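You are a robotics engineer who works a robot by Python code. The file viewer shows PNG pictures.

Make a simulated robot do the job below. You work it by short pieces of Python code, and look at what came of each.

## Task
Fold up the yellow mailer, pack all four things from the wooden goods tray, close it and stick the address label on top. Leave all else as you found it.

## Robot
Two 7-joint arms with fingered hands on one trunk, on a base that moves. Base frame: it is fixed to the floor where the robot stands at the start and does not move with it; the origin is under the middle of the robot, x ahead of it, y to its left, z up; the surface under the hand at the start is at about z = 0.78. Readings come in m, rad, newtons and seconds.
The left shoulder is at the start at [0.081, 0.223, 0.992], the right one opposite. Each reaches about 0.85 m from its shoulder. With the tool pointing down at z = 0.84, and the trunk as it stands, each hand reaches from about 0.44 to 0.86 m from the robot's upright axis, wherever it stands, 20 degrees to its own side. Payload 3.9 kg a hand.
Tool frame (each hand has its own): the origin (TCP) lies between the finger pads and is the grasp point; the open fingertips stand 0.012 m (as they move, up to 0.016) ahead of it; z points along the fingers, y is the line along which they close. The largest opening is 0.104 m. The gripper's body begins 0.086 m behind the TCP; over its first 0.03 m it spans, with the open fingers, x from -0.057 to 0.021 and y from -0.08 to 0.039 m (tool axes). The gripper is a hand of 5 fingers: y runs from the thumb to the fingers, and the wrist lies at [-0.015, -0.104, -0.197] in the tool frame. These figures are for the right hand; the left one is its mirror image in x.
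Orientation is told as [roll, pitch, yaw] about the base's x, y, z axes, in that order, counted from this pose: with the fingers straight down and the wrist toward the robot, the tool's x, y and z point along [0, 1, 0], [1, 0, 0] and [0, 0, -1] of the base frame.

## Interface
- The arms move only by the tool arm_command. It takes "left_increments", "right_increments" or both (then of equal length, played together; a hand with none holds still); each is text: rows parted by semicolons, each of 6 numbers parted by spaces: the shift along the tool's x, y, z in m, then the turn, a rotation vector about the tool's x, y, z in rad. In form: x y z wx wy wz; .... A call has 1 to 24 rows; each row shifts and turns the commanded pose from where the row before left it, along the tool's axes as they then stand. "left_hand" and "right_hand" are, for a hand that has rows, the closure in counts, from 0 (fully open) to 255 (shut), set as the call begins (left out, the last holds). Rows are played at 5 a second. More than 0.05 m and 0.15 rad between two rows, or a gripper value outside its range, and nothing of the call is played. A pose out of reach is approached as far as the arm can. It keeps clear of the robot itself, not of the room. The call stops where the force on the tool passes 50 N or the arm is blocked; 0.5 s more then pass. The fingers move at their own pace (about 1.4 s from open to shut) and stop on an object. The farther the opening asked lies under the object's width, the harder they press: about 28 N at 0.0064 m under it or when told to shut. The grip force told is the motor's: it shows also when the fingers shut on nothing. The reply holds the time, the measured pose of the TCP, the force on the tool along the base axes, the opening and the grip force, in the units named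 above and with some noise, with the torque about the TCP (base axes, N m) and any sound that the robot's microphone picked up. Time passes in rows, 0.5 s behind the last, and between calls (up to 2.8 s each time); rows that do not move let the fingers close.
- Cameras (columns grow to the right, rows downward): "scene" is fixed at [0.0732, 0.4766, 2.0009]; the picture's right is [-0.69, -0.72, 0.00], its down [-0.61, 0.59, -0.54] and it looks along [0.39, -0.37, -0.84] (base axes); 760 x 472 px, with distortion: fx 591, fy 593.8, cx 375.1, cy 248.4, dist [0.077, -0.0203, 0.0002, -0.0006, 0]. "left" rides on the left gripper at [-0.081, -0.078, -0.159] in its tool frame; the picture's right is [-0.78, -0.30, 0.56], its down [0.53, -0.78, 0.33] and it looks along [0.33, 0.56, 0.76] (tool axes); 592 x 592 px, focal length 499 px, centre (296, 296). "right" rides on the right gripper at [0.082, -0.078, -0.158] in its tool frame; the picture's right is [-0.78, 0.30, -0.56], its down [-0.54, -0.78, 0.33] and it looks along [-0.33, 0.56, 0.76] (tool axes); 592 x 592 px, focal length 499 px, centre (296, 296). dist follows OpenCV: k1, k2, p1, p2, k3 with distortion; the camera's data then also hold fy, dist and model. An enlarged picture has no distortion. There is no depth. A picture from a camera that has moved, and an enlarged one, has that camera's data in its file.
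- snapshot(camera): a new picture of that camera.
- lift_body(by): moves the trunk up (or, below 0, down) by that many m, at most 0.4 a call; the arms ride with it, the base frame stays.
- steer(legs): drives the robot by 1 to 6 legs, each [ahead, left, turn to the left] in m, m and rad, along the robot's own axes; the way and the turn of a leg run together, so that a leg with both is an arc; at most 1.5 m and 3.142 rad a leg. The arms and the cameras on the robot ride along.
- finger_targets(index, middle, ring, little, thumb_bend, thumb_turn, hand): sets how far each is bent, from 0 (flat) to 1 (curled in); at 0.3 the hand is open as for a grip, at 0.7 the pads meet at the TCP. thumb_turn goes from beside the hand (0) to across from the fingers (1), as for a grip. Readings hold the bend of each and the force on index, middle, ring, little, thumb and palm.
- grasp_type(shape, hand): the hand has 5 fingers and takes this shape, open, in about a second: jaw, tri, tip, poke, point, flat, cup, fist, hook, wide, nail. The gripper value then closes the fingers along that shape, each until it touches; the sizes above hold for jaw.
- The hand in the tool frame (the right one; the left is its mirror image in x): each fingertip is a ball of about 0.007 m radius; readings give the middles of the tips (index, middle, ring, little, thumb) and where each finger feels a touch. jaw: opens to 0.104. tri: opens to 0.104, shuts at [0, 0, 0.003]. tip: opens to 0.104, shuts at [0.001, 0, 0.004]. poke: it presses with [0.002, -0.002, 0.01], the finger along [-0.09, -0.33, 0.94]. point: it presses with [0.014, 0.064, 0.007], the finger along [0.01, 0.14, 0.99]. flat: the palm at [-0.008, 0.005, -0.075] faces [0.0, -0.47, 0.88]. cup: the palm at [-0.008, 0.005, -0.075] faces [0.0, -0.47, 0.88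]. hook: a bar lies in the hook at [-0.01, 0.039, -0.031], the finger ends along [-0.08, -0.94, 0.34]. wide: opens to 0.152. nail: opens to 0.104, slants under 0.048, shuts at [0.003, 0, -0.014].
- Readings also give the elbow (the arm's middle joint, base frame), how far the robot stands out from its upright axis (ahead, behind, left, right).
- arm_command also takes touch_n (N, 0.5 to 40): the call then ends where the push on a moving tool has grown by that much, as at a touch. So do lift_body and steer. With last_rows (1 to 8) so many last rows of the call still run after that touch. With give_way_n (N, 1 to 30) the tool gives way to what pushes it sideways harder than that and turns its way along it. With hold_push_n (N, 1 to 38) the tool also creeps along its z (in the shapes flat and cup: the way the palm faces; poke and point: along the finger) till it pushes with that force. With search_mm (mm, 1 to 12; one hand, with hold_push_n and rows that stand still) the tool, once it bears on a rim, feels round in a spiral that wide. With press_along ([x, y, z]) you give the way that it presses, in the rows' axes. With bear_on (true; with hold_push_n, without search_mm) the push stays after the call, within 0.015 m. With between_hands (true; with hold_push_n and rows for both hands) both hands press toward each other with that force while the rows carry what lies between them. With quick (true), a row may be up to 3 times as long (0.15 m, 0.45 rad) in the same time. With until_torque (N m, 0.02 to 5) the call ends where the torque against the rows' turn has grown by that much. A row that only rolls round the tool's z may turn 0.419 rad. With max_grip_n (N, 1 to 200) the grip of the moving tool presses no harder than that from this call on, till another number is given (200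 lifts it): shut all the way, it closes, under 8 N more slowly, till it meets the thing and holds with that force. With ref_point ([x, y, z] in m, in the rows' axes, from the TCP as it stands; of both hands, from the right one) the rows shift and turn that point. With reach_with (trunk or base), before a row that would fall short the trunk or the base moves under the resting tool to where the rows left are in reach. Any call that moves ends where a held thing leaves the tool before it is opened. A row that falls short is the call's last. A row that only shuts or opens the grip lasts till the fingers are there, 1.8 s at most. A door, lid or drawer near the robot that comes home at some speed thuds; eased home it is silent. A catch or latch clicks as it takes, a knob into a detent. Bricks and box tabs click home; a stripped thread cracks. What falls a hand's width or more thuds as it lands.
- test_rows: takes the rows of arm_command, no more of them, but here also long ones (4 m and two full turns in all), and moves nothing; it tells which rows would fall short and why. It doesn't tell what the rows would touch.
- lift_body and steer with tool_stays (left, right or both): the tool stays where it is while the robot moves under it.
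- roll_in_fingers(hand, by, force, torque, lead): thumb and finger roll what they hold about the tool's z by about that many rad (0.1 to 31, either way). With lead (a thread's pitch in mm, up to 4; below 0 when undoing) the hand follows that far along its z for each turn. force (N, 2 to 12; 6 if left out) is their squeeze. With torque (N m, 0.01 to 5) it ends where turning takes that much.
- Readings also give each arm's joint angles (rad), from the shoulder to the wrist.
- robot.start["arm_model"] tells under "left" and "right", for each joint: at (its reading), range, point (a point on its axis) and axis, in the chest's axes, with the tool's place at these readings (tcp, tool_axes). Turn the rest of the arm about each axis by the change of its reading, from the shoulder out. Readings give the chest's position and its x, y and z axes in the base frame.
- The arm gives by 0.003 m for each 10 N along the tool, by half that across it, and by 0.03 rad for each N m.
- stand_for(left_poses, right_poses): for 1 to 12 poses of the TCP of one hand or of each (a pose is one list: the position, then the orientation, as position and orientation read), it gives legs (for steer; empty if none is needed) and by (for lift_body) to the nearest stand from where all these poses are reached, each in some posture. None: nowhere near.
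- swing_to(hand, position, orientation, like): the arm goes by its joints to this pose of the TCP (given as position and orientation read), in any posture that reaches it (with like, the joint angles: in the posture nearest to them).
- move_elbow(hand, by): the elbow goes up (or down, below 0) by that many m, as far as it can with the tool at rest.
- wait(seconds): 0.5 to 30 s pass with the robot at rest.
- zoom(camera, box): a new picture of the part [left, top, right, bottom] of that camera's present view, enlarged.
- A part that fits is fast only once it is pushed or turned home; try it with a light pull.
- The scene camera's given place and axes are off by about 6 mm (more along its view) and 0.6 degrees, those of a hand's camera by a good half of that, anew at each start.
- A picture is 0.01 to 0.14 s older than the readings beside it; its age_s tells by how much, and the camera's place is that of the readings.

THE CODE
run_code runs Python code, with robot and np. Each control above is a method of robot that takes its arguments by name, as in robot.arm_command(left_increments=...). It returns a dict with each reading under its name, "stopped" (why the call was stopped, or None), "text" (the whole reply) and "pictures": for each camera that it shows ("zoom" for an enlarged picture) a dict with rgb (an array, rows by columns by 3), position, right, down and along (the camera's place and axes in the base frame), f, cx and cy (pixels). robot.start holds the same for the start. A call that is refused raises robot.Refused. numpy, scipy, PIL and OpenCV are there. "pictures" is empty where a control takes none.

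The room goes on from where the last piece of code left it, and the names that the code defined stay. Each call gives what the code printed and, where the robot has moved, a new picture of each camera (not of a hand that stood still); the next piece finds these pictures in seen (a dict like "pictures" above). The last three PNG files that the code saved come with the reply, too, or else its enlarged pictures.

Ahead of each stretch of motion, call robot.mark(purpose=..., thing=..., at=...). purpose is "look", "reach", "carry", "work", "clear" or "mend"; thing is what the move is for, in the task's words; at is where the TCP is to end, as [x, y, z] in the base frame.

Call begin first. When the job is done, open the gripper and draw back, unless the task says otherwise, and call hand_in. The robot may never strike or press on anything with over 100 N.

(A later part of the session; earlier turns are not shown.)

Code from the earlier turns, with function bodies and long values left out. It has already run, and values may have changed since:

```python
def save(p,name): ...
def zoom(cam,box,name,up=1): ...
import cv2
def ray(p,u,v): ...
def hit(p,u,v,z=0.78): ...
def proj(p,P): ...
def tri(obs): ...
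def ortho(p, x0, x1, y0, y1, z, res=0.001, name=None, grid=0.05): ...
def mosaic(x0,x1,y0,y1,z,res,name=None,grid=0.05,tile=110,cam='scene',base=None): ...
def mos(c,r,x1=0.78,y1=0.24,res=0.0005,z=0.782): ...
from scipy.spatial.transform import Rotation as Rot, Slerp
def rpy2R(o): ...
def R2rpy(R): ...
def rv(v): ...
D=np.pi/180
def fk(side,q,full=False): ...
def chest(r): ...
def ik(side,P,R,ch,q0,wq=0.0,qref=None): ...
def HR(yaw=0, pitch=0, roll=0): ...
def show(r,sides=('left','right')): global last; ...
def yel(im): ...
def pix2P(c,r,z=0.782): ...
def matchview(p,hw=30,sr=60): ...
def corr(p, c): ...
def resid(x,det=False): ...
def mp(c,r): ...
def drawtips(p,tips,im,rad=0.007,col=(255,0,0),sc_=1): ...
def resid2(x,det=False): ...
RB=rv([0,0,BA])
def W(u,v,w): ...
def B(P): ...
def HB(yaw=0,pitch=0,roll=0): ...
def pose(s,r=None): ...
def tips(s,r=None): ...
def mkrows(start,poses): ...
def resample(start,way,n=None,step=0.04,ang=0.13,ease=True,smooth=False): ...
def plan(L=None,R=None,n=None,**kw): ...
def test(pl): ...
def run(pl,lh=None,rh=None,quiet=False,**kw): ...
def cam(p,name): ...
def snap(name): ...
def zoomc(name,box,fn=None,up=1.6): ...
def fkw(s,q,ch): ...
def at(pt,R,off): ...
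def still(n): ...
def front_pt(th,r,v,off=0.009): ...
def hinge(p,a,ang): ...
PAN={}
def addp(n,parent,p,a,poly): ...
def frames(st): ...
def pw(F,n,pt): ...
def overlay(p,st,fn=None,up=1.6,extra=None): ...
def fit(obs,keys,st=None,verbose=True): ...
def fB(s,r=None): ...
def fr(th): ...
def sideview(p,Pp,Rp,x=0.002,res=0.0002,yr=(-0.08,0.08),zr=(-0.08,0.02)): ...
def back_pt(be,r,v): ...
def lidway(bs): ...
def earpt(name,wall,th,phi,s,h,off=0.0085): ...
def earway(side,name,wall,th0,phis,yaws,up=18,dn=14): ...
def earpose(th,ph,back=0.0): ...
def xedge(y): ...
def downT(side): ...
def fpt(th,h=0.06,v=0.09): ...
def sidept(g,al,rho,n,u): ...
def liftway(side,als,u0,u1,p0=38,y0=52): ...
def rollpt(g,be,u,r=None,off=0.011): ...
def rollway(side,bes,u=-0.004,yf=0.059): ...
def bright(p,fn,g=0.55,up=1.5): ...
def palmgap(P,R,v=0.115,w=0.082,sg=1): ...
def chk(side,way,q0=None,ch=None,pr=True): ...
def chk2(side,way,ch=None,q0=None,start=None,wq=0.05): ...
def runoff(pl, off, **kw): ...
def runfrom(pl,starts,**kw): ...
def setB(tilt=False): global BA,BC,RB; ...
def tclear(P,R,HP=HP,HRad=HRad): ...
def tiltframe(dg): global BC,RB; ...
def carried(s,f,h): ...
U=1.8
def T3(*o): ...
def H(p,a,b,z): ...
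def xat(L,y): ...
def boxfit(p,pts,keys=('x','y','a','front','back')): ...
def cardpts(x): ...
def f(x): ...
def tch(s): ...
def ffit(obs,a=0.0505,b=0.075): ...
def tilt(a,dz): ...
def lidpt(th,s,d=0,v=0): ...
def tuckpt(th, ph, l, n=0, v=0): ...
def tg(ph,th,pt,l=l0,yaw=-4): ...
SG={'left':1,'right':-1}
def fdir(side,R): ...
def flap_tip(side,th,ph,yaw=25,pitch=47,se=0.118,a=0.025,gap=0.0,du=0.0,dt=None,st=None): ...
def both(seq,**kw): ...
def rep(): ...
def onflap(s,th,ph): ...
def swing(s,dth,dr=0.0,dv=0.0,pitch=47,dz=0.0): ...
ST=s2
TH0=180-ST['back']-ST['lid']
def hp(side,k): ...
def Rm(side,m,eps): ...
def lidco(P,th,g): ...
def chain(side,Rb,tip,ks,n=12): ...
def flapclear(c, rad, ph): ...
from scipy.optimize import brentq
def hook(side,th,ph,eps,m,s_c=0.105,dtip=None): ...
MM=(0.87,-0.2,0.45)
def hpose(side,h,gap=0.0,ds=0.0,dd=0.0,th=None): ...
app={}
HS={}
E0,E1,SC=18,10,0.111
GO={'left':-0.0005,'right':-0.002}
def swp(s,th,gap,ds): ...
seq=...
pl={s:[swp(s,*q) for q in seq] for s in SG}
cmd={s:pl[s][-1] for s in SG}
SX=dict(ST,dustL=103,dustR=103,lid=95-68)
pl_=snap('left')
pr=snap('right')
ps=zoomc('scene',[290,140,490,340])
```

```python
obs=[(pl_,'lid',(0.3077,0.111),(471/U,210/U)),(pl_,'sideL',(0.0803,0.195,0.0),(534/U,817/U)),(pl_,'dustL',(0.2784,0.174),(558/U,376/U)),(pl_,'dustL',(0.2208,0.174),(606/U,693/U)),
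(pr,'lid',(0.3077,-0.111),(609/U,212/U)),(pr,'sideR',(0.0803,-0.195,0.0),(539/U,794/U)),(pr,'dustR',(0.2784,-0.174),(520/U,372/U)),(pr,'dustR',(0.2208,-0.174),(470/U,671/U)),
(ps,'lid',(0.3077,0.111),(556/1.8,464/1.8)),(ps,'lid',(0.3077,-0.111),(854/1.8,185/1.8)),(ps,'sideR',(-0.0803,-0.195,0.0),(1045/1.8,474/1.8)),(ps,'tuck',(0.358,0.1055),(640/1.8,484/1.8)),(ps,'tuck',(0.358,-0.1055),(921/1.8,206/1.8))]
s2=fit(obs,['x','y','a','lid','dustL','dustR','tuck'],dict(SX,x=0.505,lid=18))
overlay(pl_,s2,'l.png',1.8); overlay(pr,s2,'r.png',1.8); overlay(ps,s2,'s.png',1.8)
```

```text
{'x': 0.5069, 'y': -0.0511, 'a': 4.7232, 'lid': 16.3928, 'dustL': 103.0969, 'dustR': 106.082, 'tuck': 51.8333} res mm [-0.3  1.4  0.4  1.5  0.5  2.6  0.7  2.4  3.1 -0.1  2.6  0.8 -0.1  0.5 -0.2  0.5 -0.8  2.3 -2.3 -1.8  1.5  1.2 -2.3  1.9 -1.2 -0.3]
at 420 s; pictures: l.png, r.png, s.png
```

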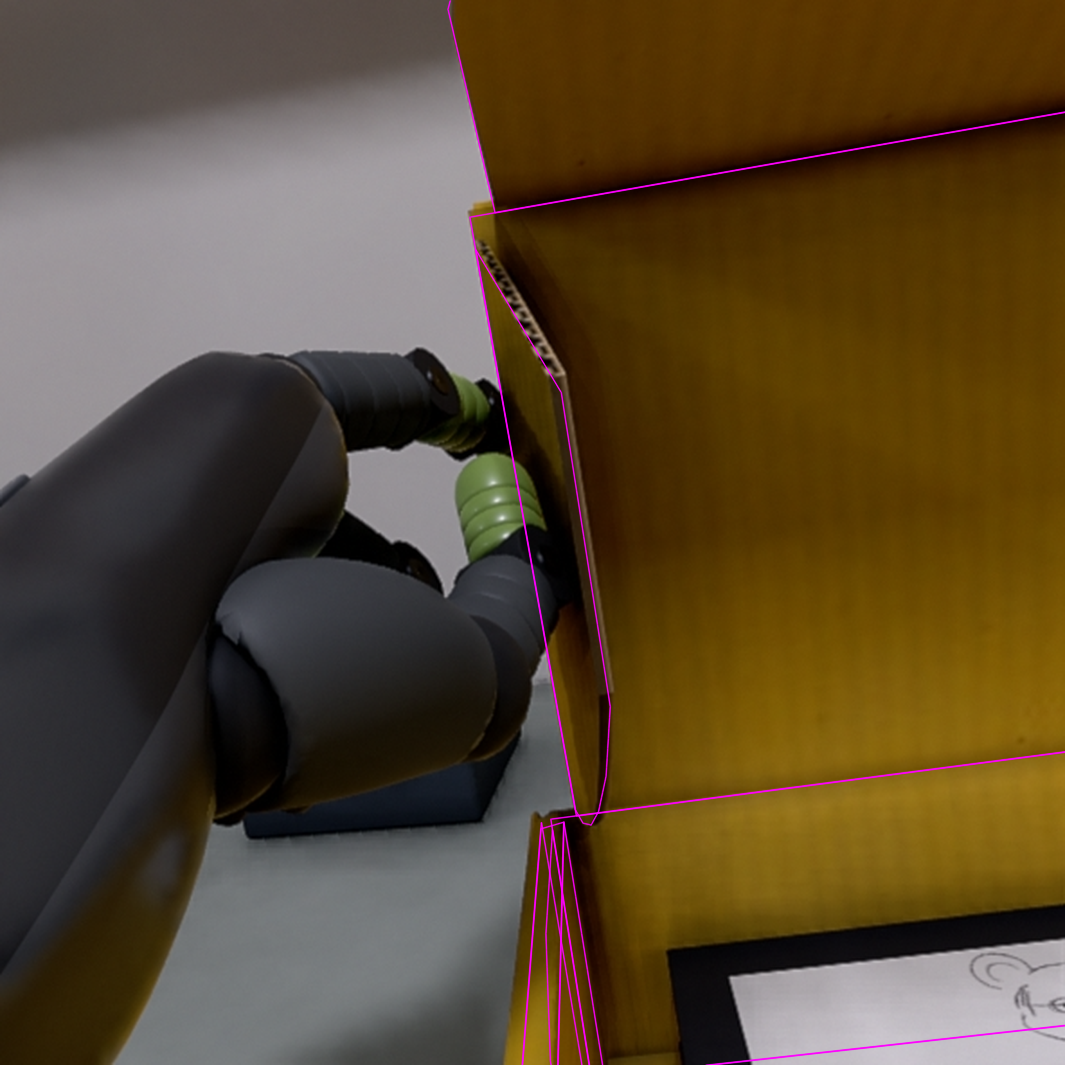

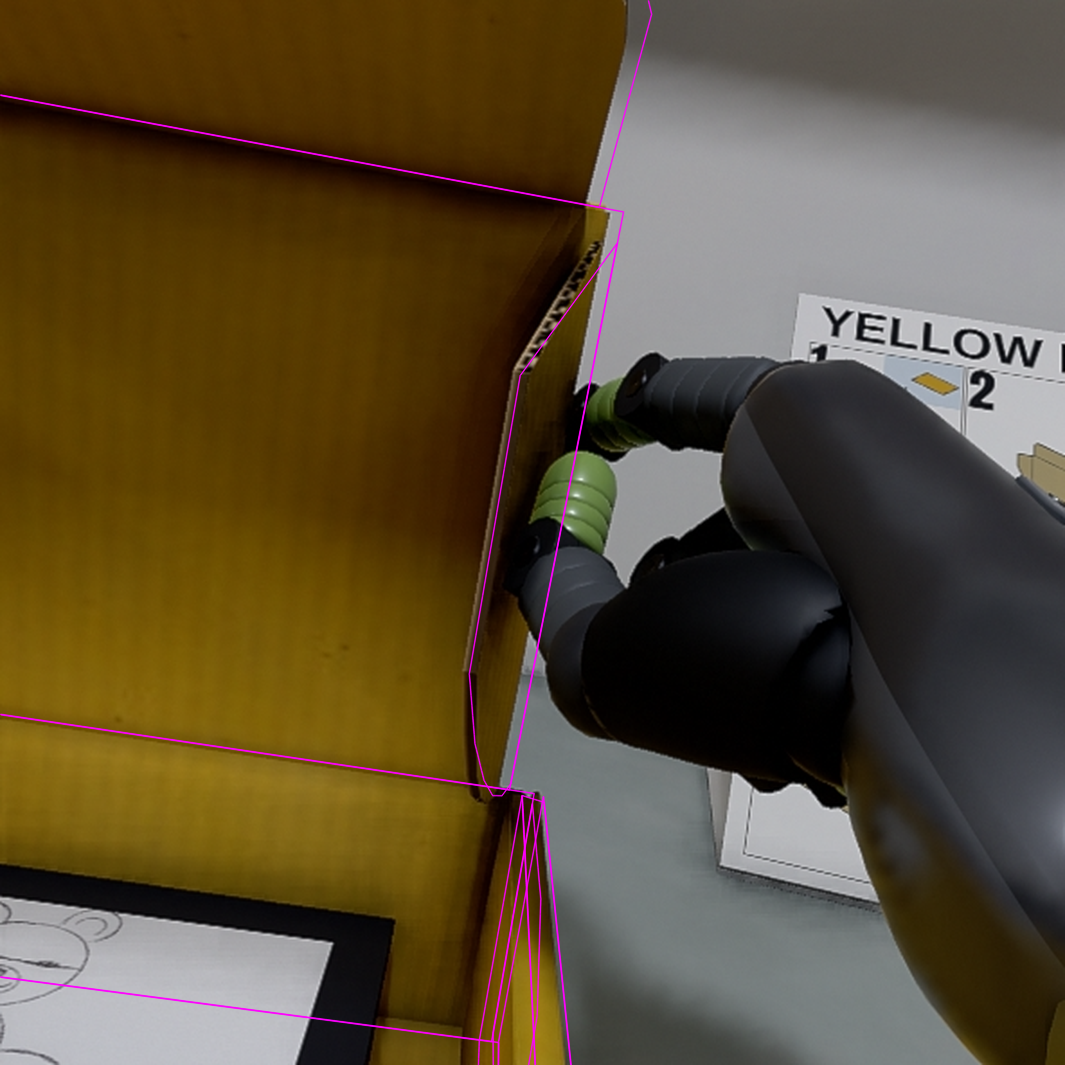

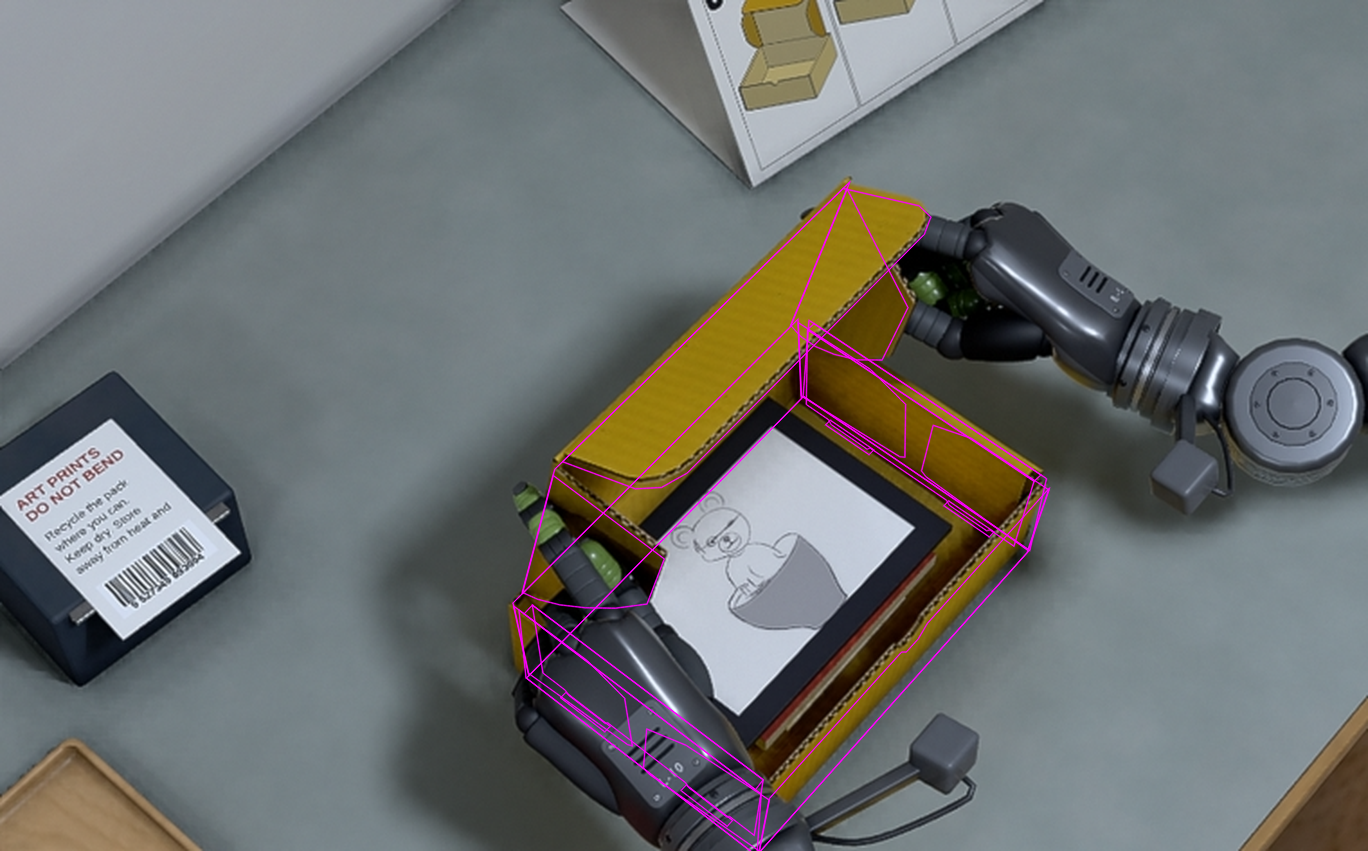

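```python
ST=s2; setB(); F=frames(ST); HG=B(pw(F,'back',(0.153,0))); TH1=180-ST['back']-ST['lid']
c0={s:lidco(B(cmd[s][0]+cmd[s][1]@hp(s,'tip')),TH1,SG[s]) for s in SG}; m0={s:lidco(B(tips(s)[0]),TH1,SG[s]) for s in SG}; print(TH1,c0,m0)
def swp2(s,th):
    t=np.clip((TH1-th)/15,0,1)
    e=np.interp(th,[35,TH1],[13,14.2]); d=np.interp(th,[35,45,58,TH1],[-0.0088,-0.0098,-0.0115,-0.013])
    ss=c0[s][0]-0.001*t; dd=c0[s][1]*(1-t)+d*t; vv=c0[s][2]+0.001*np.clip((60-th)/20,0,1)
    return at(lidpt(th,ss,dd,SG[s]*vv),RB@Rm(s,MM,e),hp(s,'tip'))
seq=[76,71,65,59,53,47,41,37,35]
pl={s:[swp2(s,th) for th in seq] for s in SG}
print([B(pl['right'][-1][0]+pl['right'][-1][1]@hp('right',k)).round(3) for k in ('tip','ip','tm','tb','wr')])
r=runfrom(pl,cmd); rep(); cmd={s:pl[s][-1] for s in SG}
SX=dict(ST,lid=95-35)
pl_=snap('left'); overlay(pl_,SX,'l.png',1.8)
pr=snap('right'); overlay(pr,SX,'r.png',1.8)
ps=zoomc('scene',[310,160,510,360]); overlay(ps,SX,'s.png',1.8)
```

```text
78.60717375932263 {'left': array([ 0.0991, -0.0104,  0.1096]), 'right': array([ 0.099 , -0.0111,  0.1075])} {'left': array([ 0.1009, -0.0104,  0.1121]), 'right': array([ 0.0992, -0.0094,  0.1094])}
[array([ 0.011, -0.109,  0.138]), array([-0.047, -0.11 ,  0.112]), array([-0.076, -0.115,  0.101]), array([-0.119, -0.141,  0.108]), array([-0.233, -0.189,  0.1  ])]
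  >> left joints allow a turn about the tool's z of : [2.618, -1.92]
  >> right joints allow a turn about the tool's z of : [0.524, -5.061]
left t=421.7 P [0.4719 0.0562 0.8658] rpy [-41.3 -48.7  23.1] F [-0.1, 4.8, 2.2] w 0.0 ff [4.3, 0.0, 0.1, 0.0, 2.9, 0.1]
right t=421.7 P [ 0.4912 -0.1628  0.8651] rpy [ 40.9 -48.5 -13.1] F [0.9, -4.1, 1.9] w 0.0001 ff [3.6, 0.0, 0.0, 0.0, 2.9, 0.1]
   left B [-0.026   0.1099  0.0868] err mm [-0.2 -0.5  2.1] deg 0.6 q [ 1.4   0.55 -1.84  2.02 -0.56 -1.4   2.3 ]
   right B [-0.0248 -0.11    0.0861] err mm [ 0.9 -1.7  1.5] deg 0.2 q [ 1.24  1.15 -1.64  2.04  2.26  0.78 -0.55]
left tipB [0.0113 0.1106 0.1416] F [0.3 4.8 2.2] ff [4.3, 0.0, 0.1, 0.0, 2.9, 0.1] [[-0.016, 0.0591, -0.0026], None, None, None, [-0.0227, 0.0289, -0.0204]] [-0.0145, 0.0647, 0.0002]
right tipB [ 0.0116 -0.111   0.1387] F [ 0.6 -4.2  1.9] ff [3.6, 0.0, 0.0, 0.0, 2.9, 0.1] [[0.0161, 0.0585, -0.0019], None, None, None, [0.0231, 0.0289, -0.0195]] [0.0133, 0.0626, 0.0001]
at 422 s; pictures: scene, right, left, l.png, r.png, s.png
```

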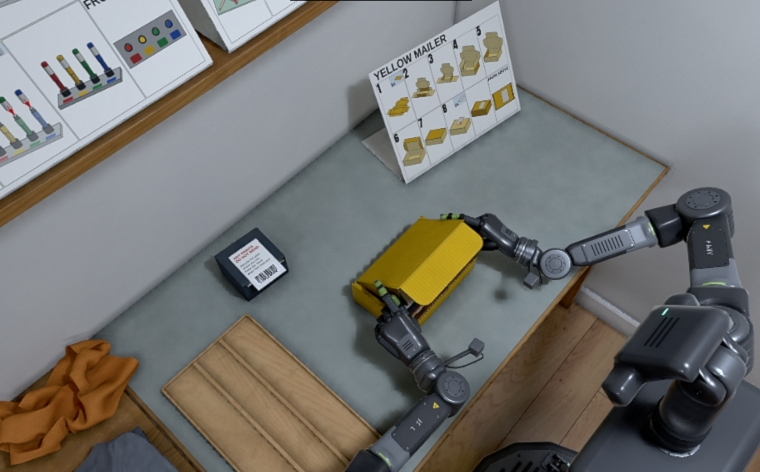

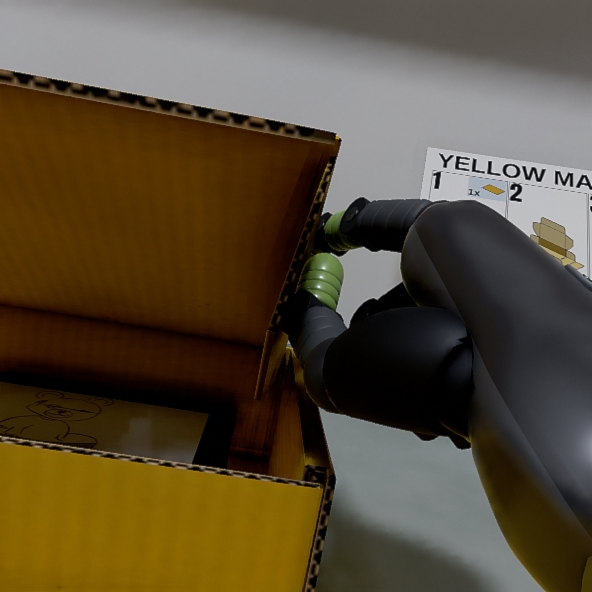

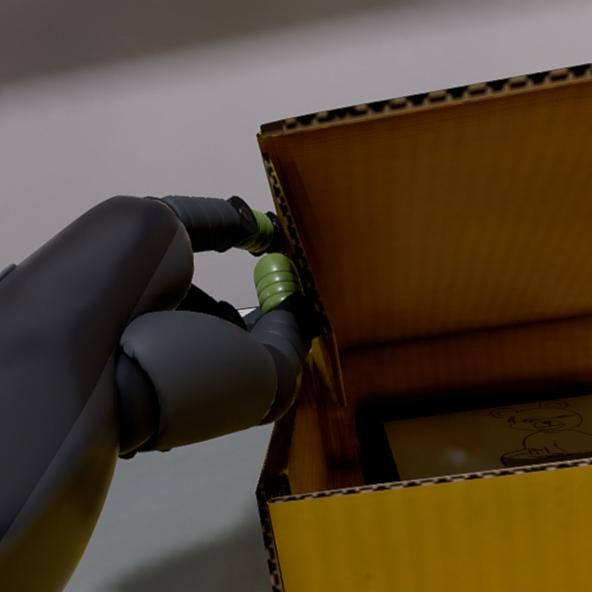

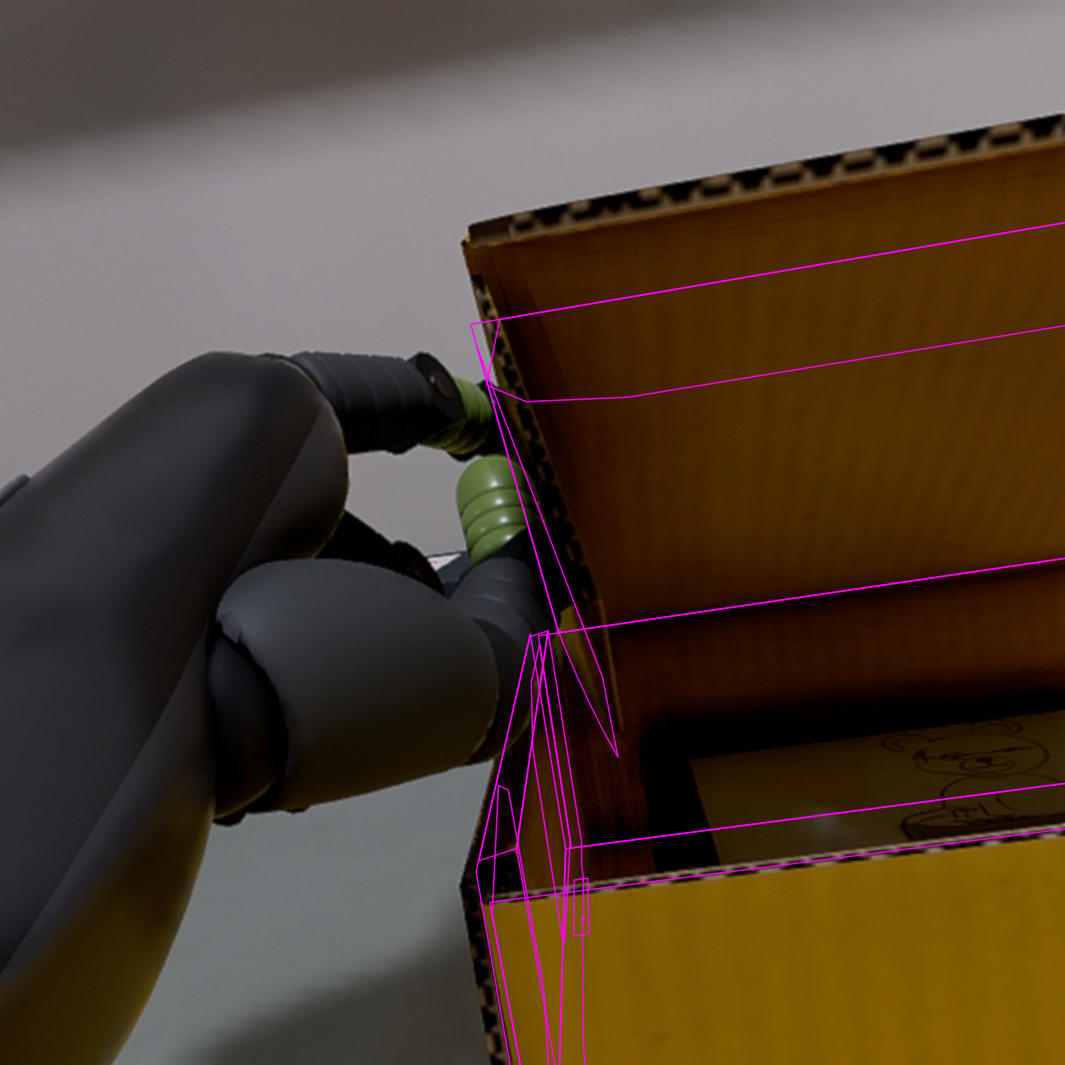

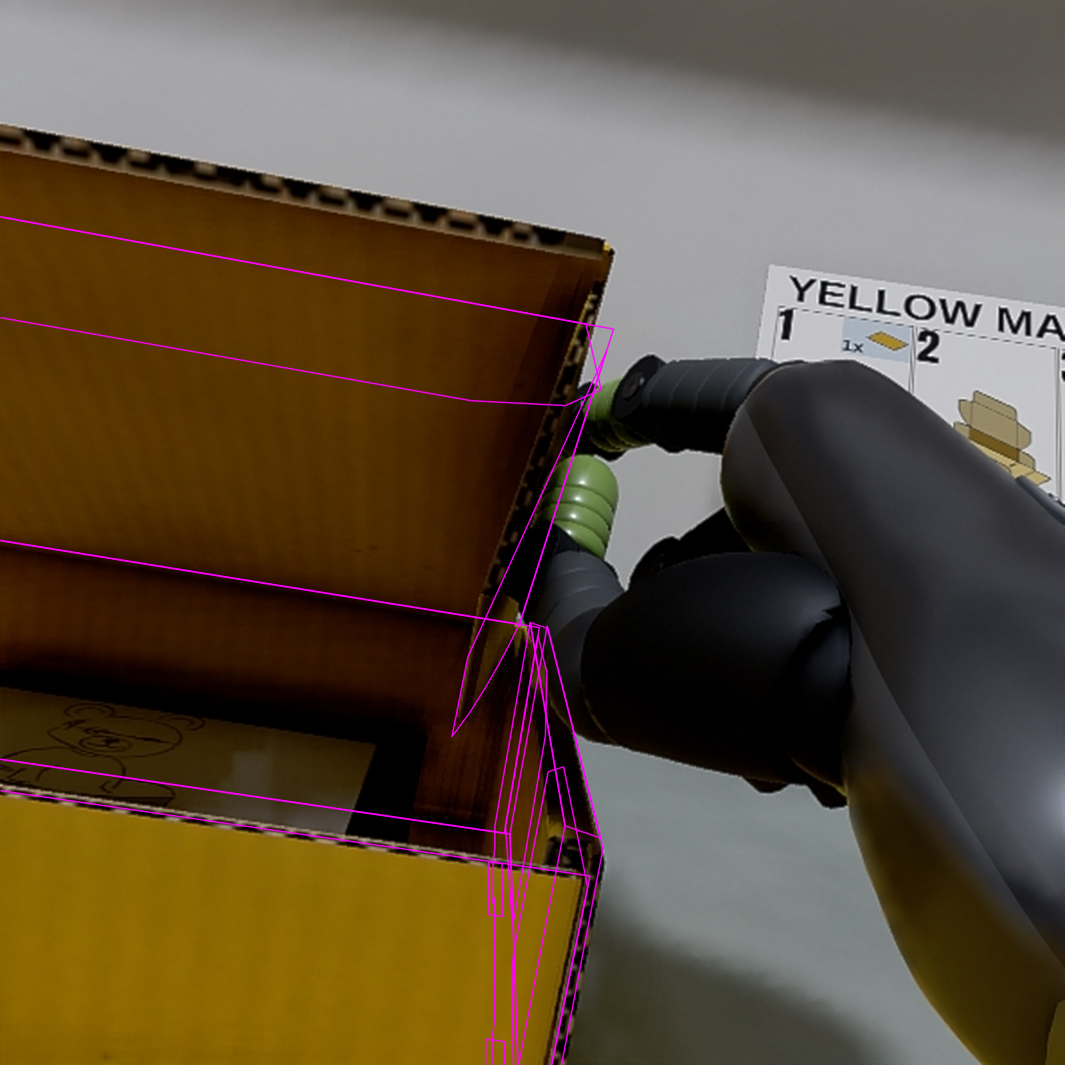

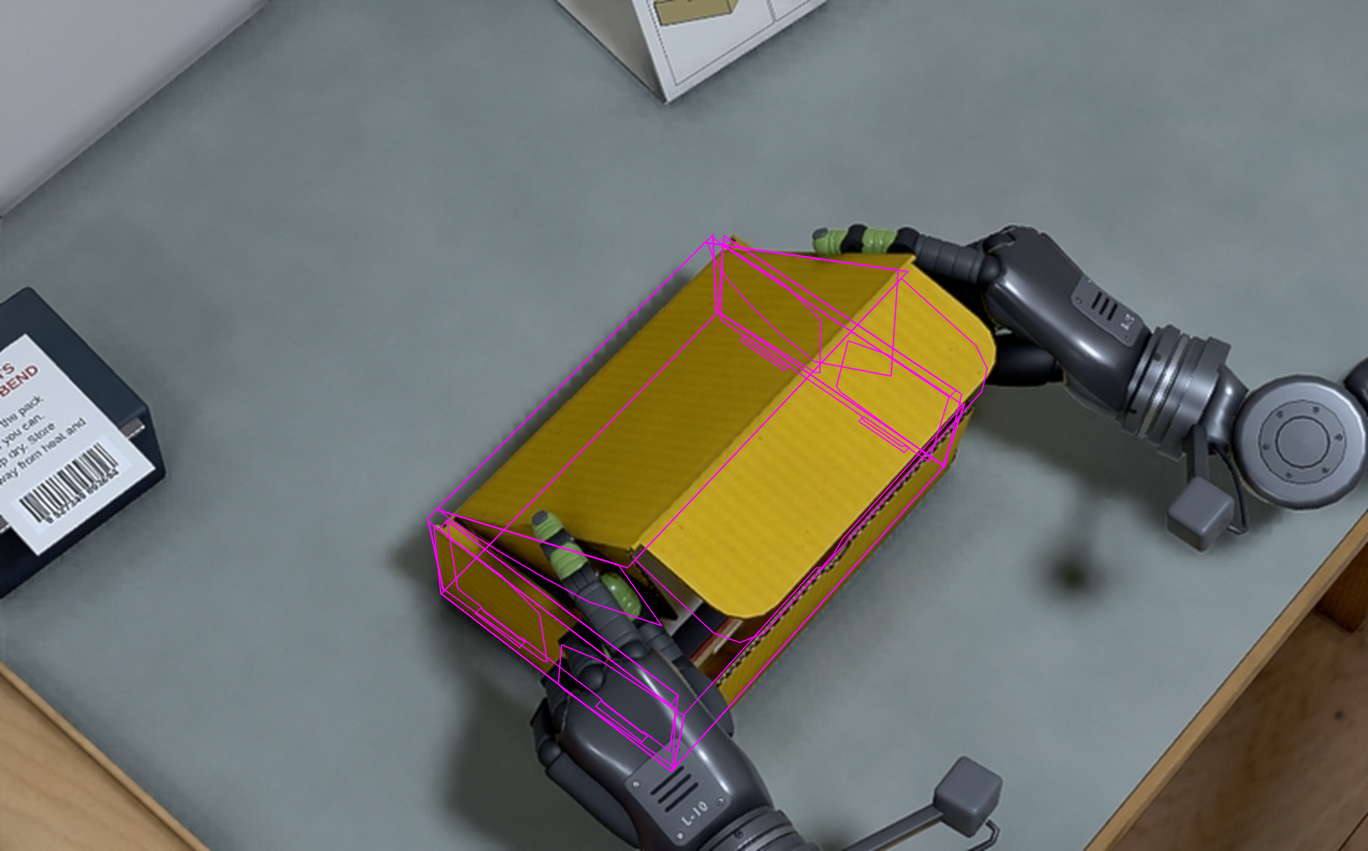

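```python
obs=[(pl_,'lid',(0.3077,0.111),(463/U,243/U)),(pl_,'sideL',(-0.0803,0.195,0.0),(461/U,886/U)),(pl_,'dustL',(0.2784,0.174),(598/U,603/U)),(pl_,'dustL',(0.2208,0.174),(621/U,730/U)),(pl_,'tuck',(0.3755,0.088),(575/U,214/U)),(pl_,'front',(-0.152,0.118,0.0),(483/U,905/U)),
(pr,'lid',(0.3077,-0.111),(613/U,250/U)),(pr,'sideR',(-0.0803,-0.195,0.0),(604/U,859/U)),(pr,'dustR',(0.2784,-0.174),(482/U,598/U)),(pr,'dustR',(0.2208,-0.174),(461/U,718/U)),(pr,'front',(-0.152,-0.118,0.0),(583/U,880/U)),
(ps,'lid',(0.3077,0.111),(632/1.8,556/1.8)),(ps,'lid',(0.3077,-0.111),(913/1.8,260/1.8)),(ps,'tuck',(0.358,0.1055),(717/1.8,612/1.8)),(ps,'tuck',(0.358,-0.1055),(984/1.8,318/1.8)),(ps,'sideL',(0.0803,0.195,0.0),(432/1.8,527/1.8)),(ps,'lid',(0.153,0.111),(455/1.8,519/1.8)),(ps,'lid',(0.153,-0.111),(724/1.8,250/1.8))]
s2=fit([o for i,o in enumerate(obs) if i!=4],['x','y','a','lid','dustL','dustR','tuck','back','front'],dict(SX,lid=50,back=89))
overlay(pl_,s2,'l.png',1.8); overlay(pr,s2,'r.png',1.8); overlay(ps,s2,'s.png',1.8)
```

```text
{'x': 0.5049, 'y': -0.051, 'a': 4.3247, 'lid': 46.1887, 'dustL': 105.0192, 'dustR': 104.4823, 'tuck': 41.9379, 'back': 92.6034, 'front': 88.546} res mm [-1.5  1.5 -0.2 -1.3 -0.1 -0.4 -0.2 -0.2  0.1 -0.2  2.2  1.3  0.8 -0.4  0.5 -1.   0.  -0.2  0.4  0.2 -2.  -0.4 -0.  -0.7  1.  -0.7  2.2  1.2  0.7  0.5 -1.3  0.7 -0.8
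  1.9]
at 422 s; pictures: l.png, r.png, s.png
```

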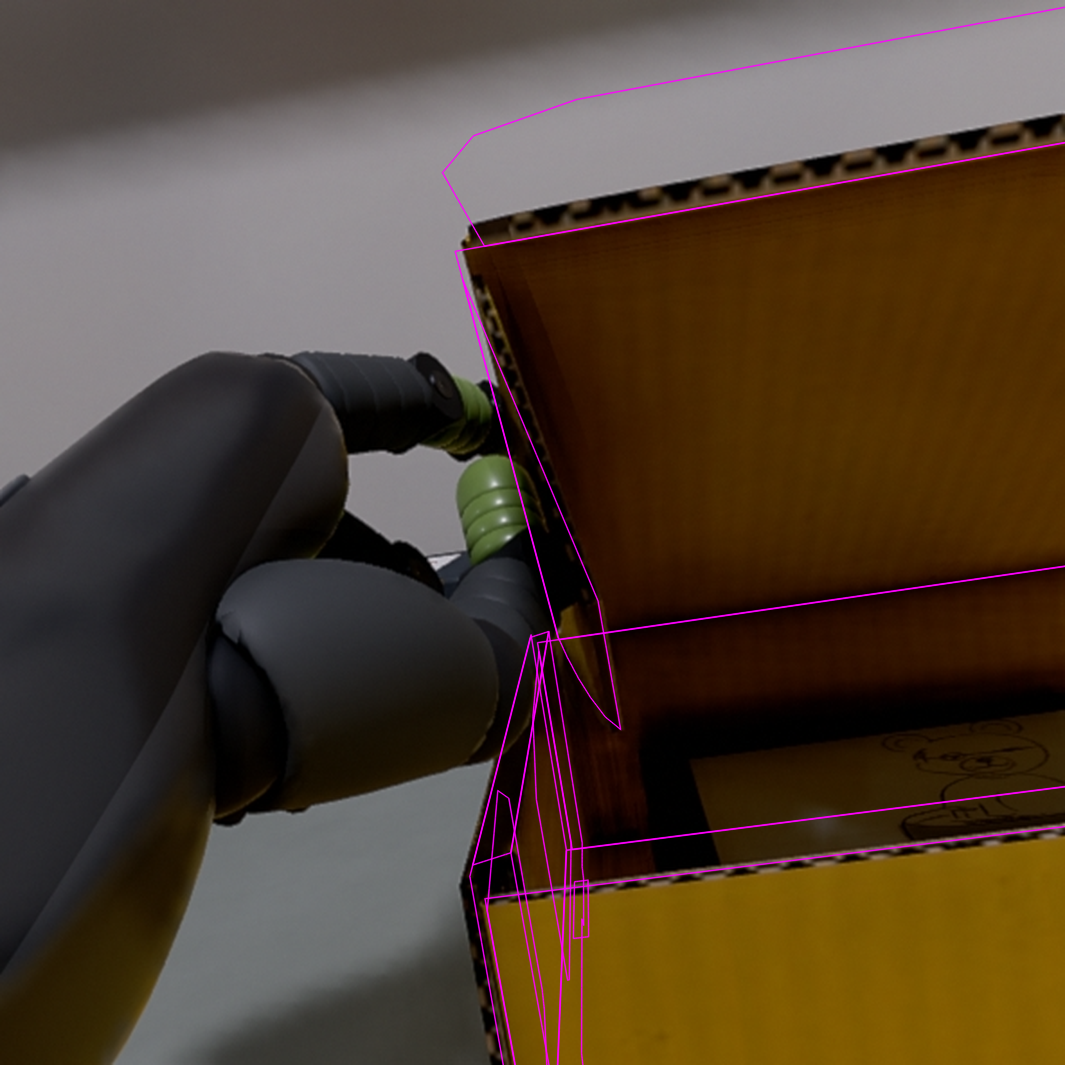

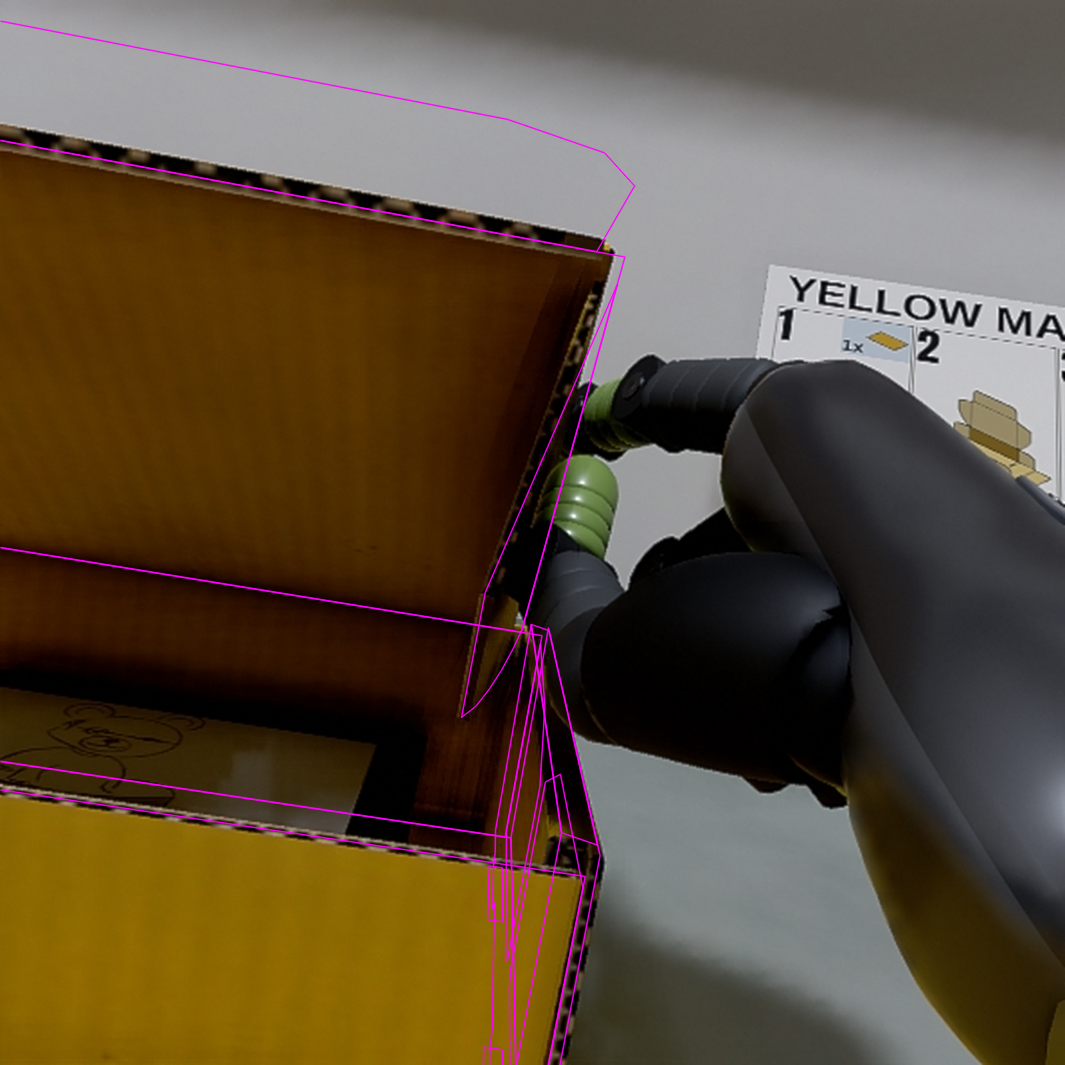

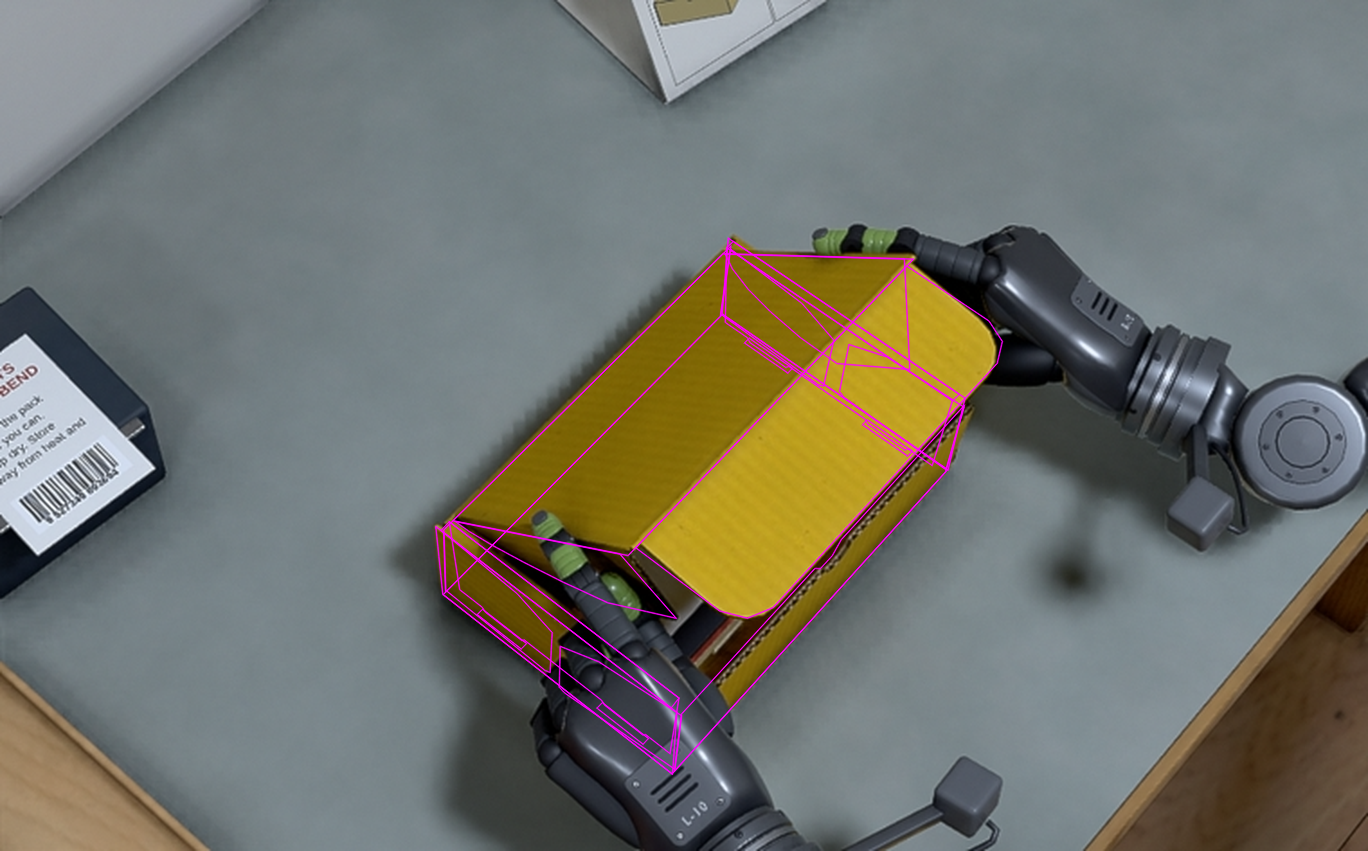

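```python
ST=fit([o for i,o in enumerate(obs) if not (o[1]=='tuck' and o[0] is ps)],['x','y','a','lid','dustL','dustR','tuck','back','front'],s2); setB(); F=frames(ST); HG=B(pw(F,'back',(0.153,0))); TH1=180-ST['back']-ST['lid']
print(HG,TH1,{s:lidco(B(tips(s)[0]),TH1,SG[s]).round(4) for s in SG},{s:lidco(B(cmd[s][0]+cmd[s][1]@hp(s,'tip')),TH1,SG[s]).round(4) for s in SG})
def boxpts(st):
    F=frames(st); out={}
    for n in ('lid','tuck','dustL','dustR','front','sideL','sideR','stripL','stripR','back'):
        poly=np.array(PAN[n]['poly'],float)[:,:2]; lo,hi=poly.min(0),poly.max(0)
        g=np.stack(np.meshgrid(np.linspace(lo[0],hi[0],int((hi[0]-lo[0])/0.002)+2),np.linspace(lo[1],hi[1],int((hi[1]-lo[1])/0.002)+2)),-1).reshape(-1,2)
        ins=np.array([cv2.pointPolygonTest((poly*1000).astype(np.float32),(float(a*1000),float(b*1000)),True)>=-0.05 for a,b in g])
        out[n]=pw(F,n,g[ins])
    return out
from scipy.spatial import cKDTree
def clr(side,PR,bp):
    P,R=PR; trees={n:cKDTree(v) for n,v in bp.items()} if not isinstance(next(iter(bp.values())),cKDTree) else bp; res=[]
    for nm,ks in (('idx',['tip','dip','pip','mcp']),('thumb',['tt','ip','tm','tb'])):
        Q,rd=chain(side,R,P+R@hp(side,'tip'),ks); best=min(((t.query(Q)[0]-rd-0.0015).min(),n) for n,t in trees.items()); res.append('%s %.4f %s'%(nm,*best))
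    return res
BP={n:cKDTree(v) for n,v in boxpts(dict(ST,dustL=92,dustR=92)).items()}
RH=HB(55,20,0); RL=HB(-15,35,0)
slr=Slerp([0,1],Rot.from_matrix([cmd['right'][1],RH])); sll=Slerp([0,1],Rot.from_matrix([cmd['left'][1],RL]))
c=lidco(B(cmd['right'][0]+cmd['right'][1]@hp('right','tip')),TH1,-1)
wr=[at(lidpt(TH1,c[0],d,-v),slr(t).as_matrix(),hp('right','tip')) for t,d,v in ((0.07,-0.0040,0.1085),(0.17,-0.0062,0.1065),(0.28,-0.0072,0.104),(0.39,-0.0076,0.1015),(0.5,-0.0076,0.099),(0.61,-0.0076,0.097),(0.72,-0.0076,0.0955),(0.82,-0.0076,0.0945),(0.91,-0.0076,0.094),(0.97,-0.0076,0.0935),(1,-0.0076,0.093))]
for w in wr: print(clr('right',w,BP))
print(Rot.from_matrix(cmd['right'][1].T@RH).magnitude()/D)
print(chk2('right',wr[::2],wq=0).round(2))
```

```text
{'x': 0.5047, 'y': -0.0511, 'a': 4.179, 'lid': 45.9479, 'dustL': 105.1354, 'dustR': 104.4841, 'tuck': 51.7454, 'back': 92.889, 'front': 88.7155} res mm [-1.6  1.5 -0.4 -1.4 -0.1 -0.3 -0.1 -0.1  1.7 -0.2 -0.1 -0.3  2.2  1.2  0.6 -0.1  0.3 -0.7 -0.1  0.1  0.2  0.3 -1.8 -0.1  0.7 -0.   0.8  0.3 -1.   0.8 -0.   2.2]
[0.0763 0.     0.0744] 41.163166115645836 {'left': array([ 0.0923, -0.0085,  0.1105]), 'right': array([ 0.0886, -0.008 ,  0.1112])} {'left': array([ 0.0899, -0.0055,  0.1105]), 'right': array([ 0.0882, -0.0068,  0.1087])}
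['idx -0.0071 lid', 'thumb -0.0056 dustR']
['idx -0.0059 lid', 'thumb -0.0039 dustR']
['idx -0.0050 dustR', 'thumb -0.0025 dustR']
['idx -0.0039 dustR', 'thumb -0.0014 dustR']
['idx -0.0026 dustR', 'thumb -0.0006 dustR']
['idx -0.0008 lid', 'thumb 0.0003 dustR']
['idx -0.0008 lid', 'thumb 0.0013 dustR']
['idx -0.0008 lid', 'thumb 0.0021 dustR']
['idx -0.0008 lid', 'thumb 0.0028 dustR']
['idx -0.0008 lid', 'thumb 0.0030 lid']
['idx -0.0008 lid', 'thumb 0.0029 lid']
63.52529529388202
[[ 0.    0.49  3.    0.37  0.12 -0.49  1.    1.27  1.18 -1.64  2.02  2.24  0.67 -0.55]
 [ 0.    0.55  3.    0.38  0.11 -0.5   1.02  1.37  1.24 -1.64  1.96  2.2   0.34 -0.55]
 [ 0.    0.65  3.    0.41  0.1  -0.5   1.02  1.32  1.24 -1.42  1.87  2.04 -0.05 -0.5 ]
 [ 0.    0.78  4.    0.44  0.12 -0.49  1.01  1.32  1.19 -1.26  1.74  2.09 -0.43 -0.65]
 [ 0.    0.78  4.    0.47  0.14 -0.48  1.02  1.42  1.11 -1.25  1.6   2.08 -0.72 -0.74]
 [ 0.    0.79  4.    0.48  0.16 -0.47  1.02  1.47  1.06 -1.26  1.53  2.07 -0.84 -0.78]]
at 422 s; pictures: none, as the robot has not moved
```

```python
print('now',clr('right',pose('right'),BP),clr('right',cmd['right'],BP))
RH=HB(62,20,0); slr=Slerp([0,1],Rot.from_matrix([cmd['right'][1],RH]))
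def ride(t,v,target):
    R=slr(t).as_matrix()
    def f(d):
        Q,rd=chain('right',R,W(*lidpt(TH1,c[0],d,-v)),['tip','dip','pip']); return (BP['lid'].query(Q)[0]-rd-0.0015).min()-target
    d=brentq(f,-0.02,-0.004); return at(lidpt(TH1,c[0],d,-v),R,hp('right','tip')),d
TT=(0.05,0.14,0.25,0.36,0.47,0.58,0.69,0.79,0.88,0.95,0.99,1); VV=(0.1085,0.1075,0.106,0.104,0.102,0.100,0.0985,0.097,0.096,0.0955,0.095,0.095)
wr=[]
for t,v,tg_ in zip(TT,VV,(-0.003,-0.0026,-0.0022,-0.0018)+(-0.0014,)*8):
    w,d=ride(t,v,tg_); wr.append(w); print(t,v,round(d,4),clr('right',w,BP))
vP=-0.025
def push(th,ph,l,gap=0.0,R=None): return at(tuckpt(th,ph,l,0.0095+gap,vP),RL if R is None else R,hp('left','tip'))
t0=B(cmd['left'][0]+cmd['left'][1]@hp('left','tip'))
wl=[cmd['left'],cmd['left'],at(t0+[0,0.006,0.001],cmd['left'][1],hp('left','tip')),at(t0+[-0.004,0.018,0.018],sll(0.12).as_matrix(),hp('left','tip')),at(t0+[-0.018,0.02,0.046],sll(0.28).as_matrix(),hp('left','tip')),
    at(t0+[-0.04,0.008,0.068],sll(0.45).as_matrix(),hp('left','tip')),at((-0.05,0.088,0.213),sll(0.62).as_matrix(),hp('left','tip')),at((-0.068,0.052,0.21),sll(0.78).as_matrix(),hp('left','tip')),at((-0.079,0.018,0.203),sll(0.9).as_matrix(),hp('left','tip')),at((-0.085,-0.008,0.196),sll(0.97).as_matrix(),hp('left','tip')),at((-0.087,-0.021,0.189),RL,hp('left','tip')),push(TH1,52,0.046,0.006)]
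for w in wl: print(B(w[0]+w[1]@hp('left','tip')).round(3),clr('left',w,BP))
r=robot.test_rows(left_increments=mkrows(cmd['left'],wl),right_increments=mkrows(cmd['right'],wr)); print(r['text'])
print(chk2('left',wl[::3]+[wl[-1],push(30,105,0.046),push(15,105,0.035)],wq=0).round(2))
```

```text
now ['idx -0.0032 dustR', 'thumb -0.0080 dustR'] ['idx -0.0057 lid', 'thumb -0.0095 dustR']
0.05 0.1085 -0.01 ['idx -0.0030 lid', 'thumb -0.0064 dustR']
0.14 0.1075 -0.0098 ['idx -0.0026 dustR', 'thumb -0.0034 dustR']
0.25 0.106 -0.0095 ['idx -0.0022 lid', 'thumb -0.0004 dustR']
0.36 0.104 -0.0092 ['idx -0.0018 lid', 'thumb 0.0018 dustR']
0.47 0.102 -0.0084 ['idx -0.0014 dustR', 'thumb 0.0036 dustR']
0.58 0.1 -0.0071 ['idx -0.0014 lid', 'thumb 0.0050 dustR']
0.69 0.0985 -0.007 ['idx -0.0014 lid', 'thumb 0.0063 dustR']
0.79 0.097 -0.007 ['idx -0.0014 lid', 'thumb 0.0069 dustR']
0.88 0.096 -0.007 ['idx -0.0014 lid', 'thumb 0.0073 dustR']
0.95 0.0955 -0.007 ['idx -0.0014 lid', 'thumb 0.0078 dustR']
0.99 0.095 -0.007 ['idx -0.0014 lid', 'thumb 0.0079 dustR']
1 0.095 -0.007 ['idx -0.0014 lid', 'thumb 0.0081 dustR']
[0.012 0.11  0.138] ['idx -0.0053 lid', 'thumb -0.0089 dustL']
[0.012 0.11  0.138] ['idx -0.0053 lid', 'thumb -0.0089 dustL']
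[0.012 0.116 0.139] ['idx -0.0003 dustL', 'thumb -0.0030 dustL']
[0.008 0.128 0.156] ['idx 0.0155 dustL', 'thumb 0.0107 dustL']
[-0.006  0.13   0.184] ['idx 0.0254 dustL', 'thumb 0.0152 lid']
[-0.028  0.118  0.206] ['idx 0.0243 lid', 'thumb 0.0180 tuck']
[-0.05   0.088  0.213] ['idx 0.0295 tuck', 'thumb 0.0235 tuck']
[-0.068  0.052  0.21 ] ['idx 0.0298 tuck', 'thumb 0.0299 tuck']
[-0.079  0.018  0.203] ['idx 0.0250 tuck', 'thumb 0.0324 tuck']
[-0.085 -0.008  0.196] ['idx 0.0192 tuck', 'thumb 0.0307 tuck']
[-0.087 -0.021  0.189] ['idx 0.0127 tuck', 'thumb 0.0263 tuck']
[-0.088 -0.025  0.183] ['idx 0.0068 tuck', 'thumb 0.0225 tuck']
every row is in reach
left fingertips at the last pose, as now bent (base frame): [[0.419, -0.084, 0.962], [0.334, -0.043, 0.969], [0.331, -0.027, 0.971], [0.331, -0.015, 0.974], [0.375, -0.079, 0.965]]
right fingertips at the last pose, as now bent (base frame): [[0.526, -0.145, 0.916], [0.514, -0.233, 0.947], [0.525, -0.243, 0.95], [0.536, -0.249, 0.954], [0.507, -0.18, 0.93]]
[[ 0.    0.5   3.    0.37  0.23  0.41  0.97  1.4   0.55 -1.84  2.02 -0.55 -1.39  2.3 ]
 [ 0.    0.4   3.    0.35  0.22  0.43  0.99  1.47  0.64 -1.84  2.11 -0.46 -1.35  2.22]
 [ 0.    0.15  3.    0.28  0.25  0.41  1.05  1.7   0.55 -1.73  2.36  0.04 -1.57  1.85]
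 [ 0.    0.24  5.    0.32  0.29  0.29  1.07  1.74  0.18 -1.67  2.21  0.28 -1.77  1.74]
 [ 0.    0.23  5.    0.33  0.29  0.27  1.06  1.72  0.12 -1.69  2.16  0.28 -1.77  1.75]
 [ 0.    0.3   5.    0.35  0.28  0.27  1.02  1.61  0.12 -1.86  2.08  0.11 -1.71  1.83]
 [ 0.    0.31  5.    0.36  0.28  0.27  1.    1.56  0.1  -1.92  2.05  0.04 -1.7   1.87]]
at 422 s; pictures: scene
```

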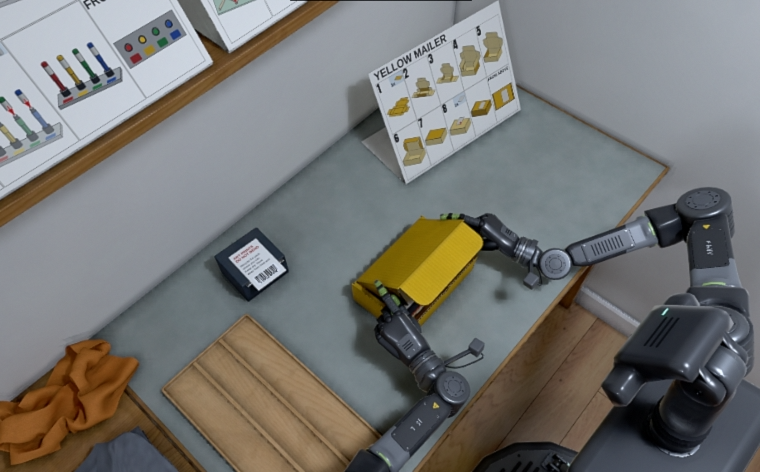

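```python
wl2=[cmd['left']]*3+wl[2:-1]+[push(TH1,52,0.046,0.009)]
wr2=wr+[wr[-1]]*(len(wl2)-len(wr))
robot.mark(purpose='reach',thing='tuck flap of the yellow mailer',at=[float(x) for x in wl2[-1][0]])
pl={'left':wl2,'right':wr2}
r=runfrom(pl,cmd); rep(); cmd={s:pl[s][-1] for s in SG}
SX=dict(ST,dustL=92,dustR=92)
pl_=snap('left'); overlay(pl_,SX,'l.png',1.8)
pr=snap('right'); overlay(pr,SX,'r.png',1.8)
ps=zoomc('scene',[310,160,510,360]); overlay(ps,SX,'s.png',1.8)
```

```text
>> left joints allow a turn about the tool's z of : [2.618, -1.047]
  >> right joints allow a turn about the tool's z of : [0.524, -5.236]
left t=425.0 P [ 0.3701 -0.0615  0.9284] rpy [  0.  -35.1 -11. ] F [1.1, 0.5, 0.2] w 0.0 ff [0.1, 0.1, 0.0, 0.0, 0.0, 0.0]
right t=425.0 P [ 0.5153 -0.2052  0.8947] rpy [  0.5 -20.   66. ] F [1.2, 0.4, 0.7] w 0.0957 ff [1.6, 0.1, 0.1, 0.1, 0.1, 0.0]
   left B [-0.135  -0.0006  0.1494] err mm [ 0.4 -2.5 -0.5] deg 0.2 q [ 1.74  0.11 -1.7   2.17  0.29 -1.78  1.76]
   right B [-0.0006 -0.1545  0.1157] err mm [ 0.4 -0.6 -0.8] deg 0.4 q [ 2.24  0.85 -2.49  1.39  0.04  0.74  1.58]
left tipB [-0.0895 -0.0267  0.1844] F [1.1 0.4 0.2] ff [0.1, 0.1, 0.0, 0.0, 0.0, 0.0] None [-0.0133, 0.0616, 0.0005]
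right tipB [ 0.0153 -0.0963  0.1384] F [1.2 0.3 0.7] ff [1.6, 0.1, 0.1, 0.1, 0.1, 0.0] [[0.0173, 0.0591, 0.0035], None, None, None, None] [0.0135, 0.063, -0.0011]
at 425 s; pictures: scene, right, left, l.png, r.png, s.png
```

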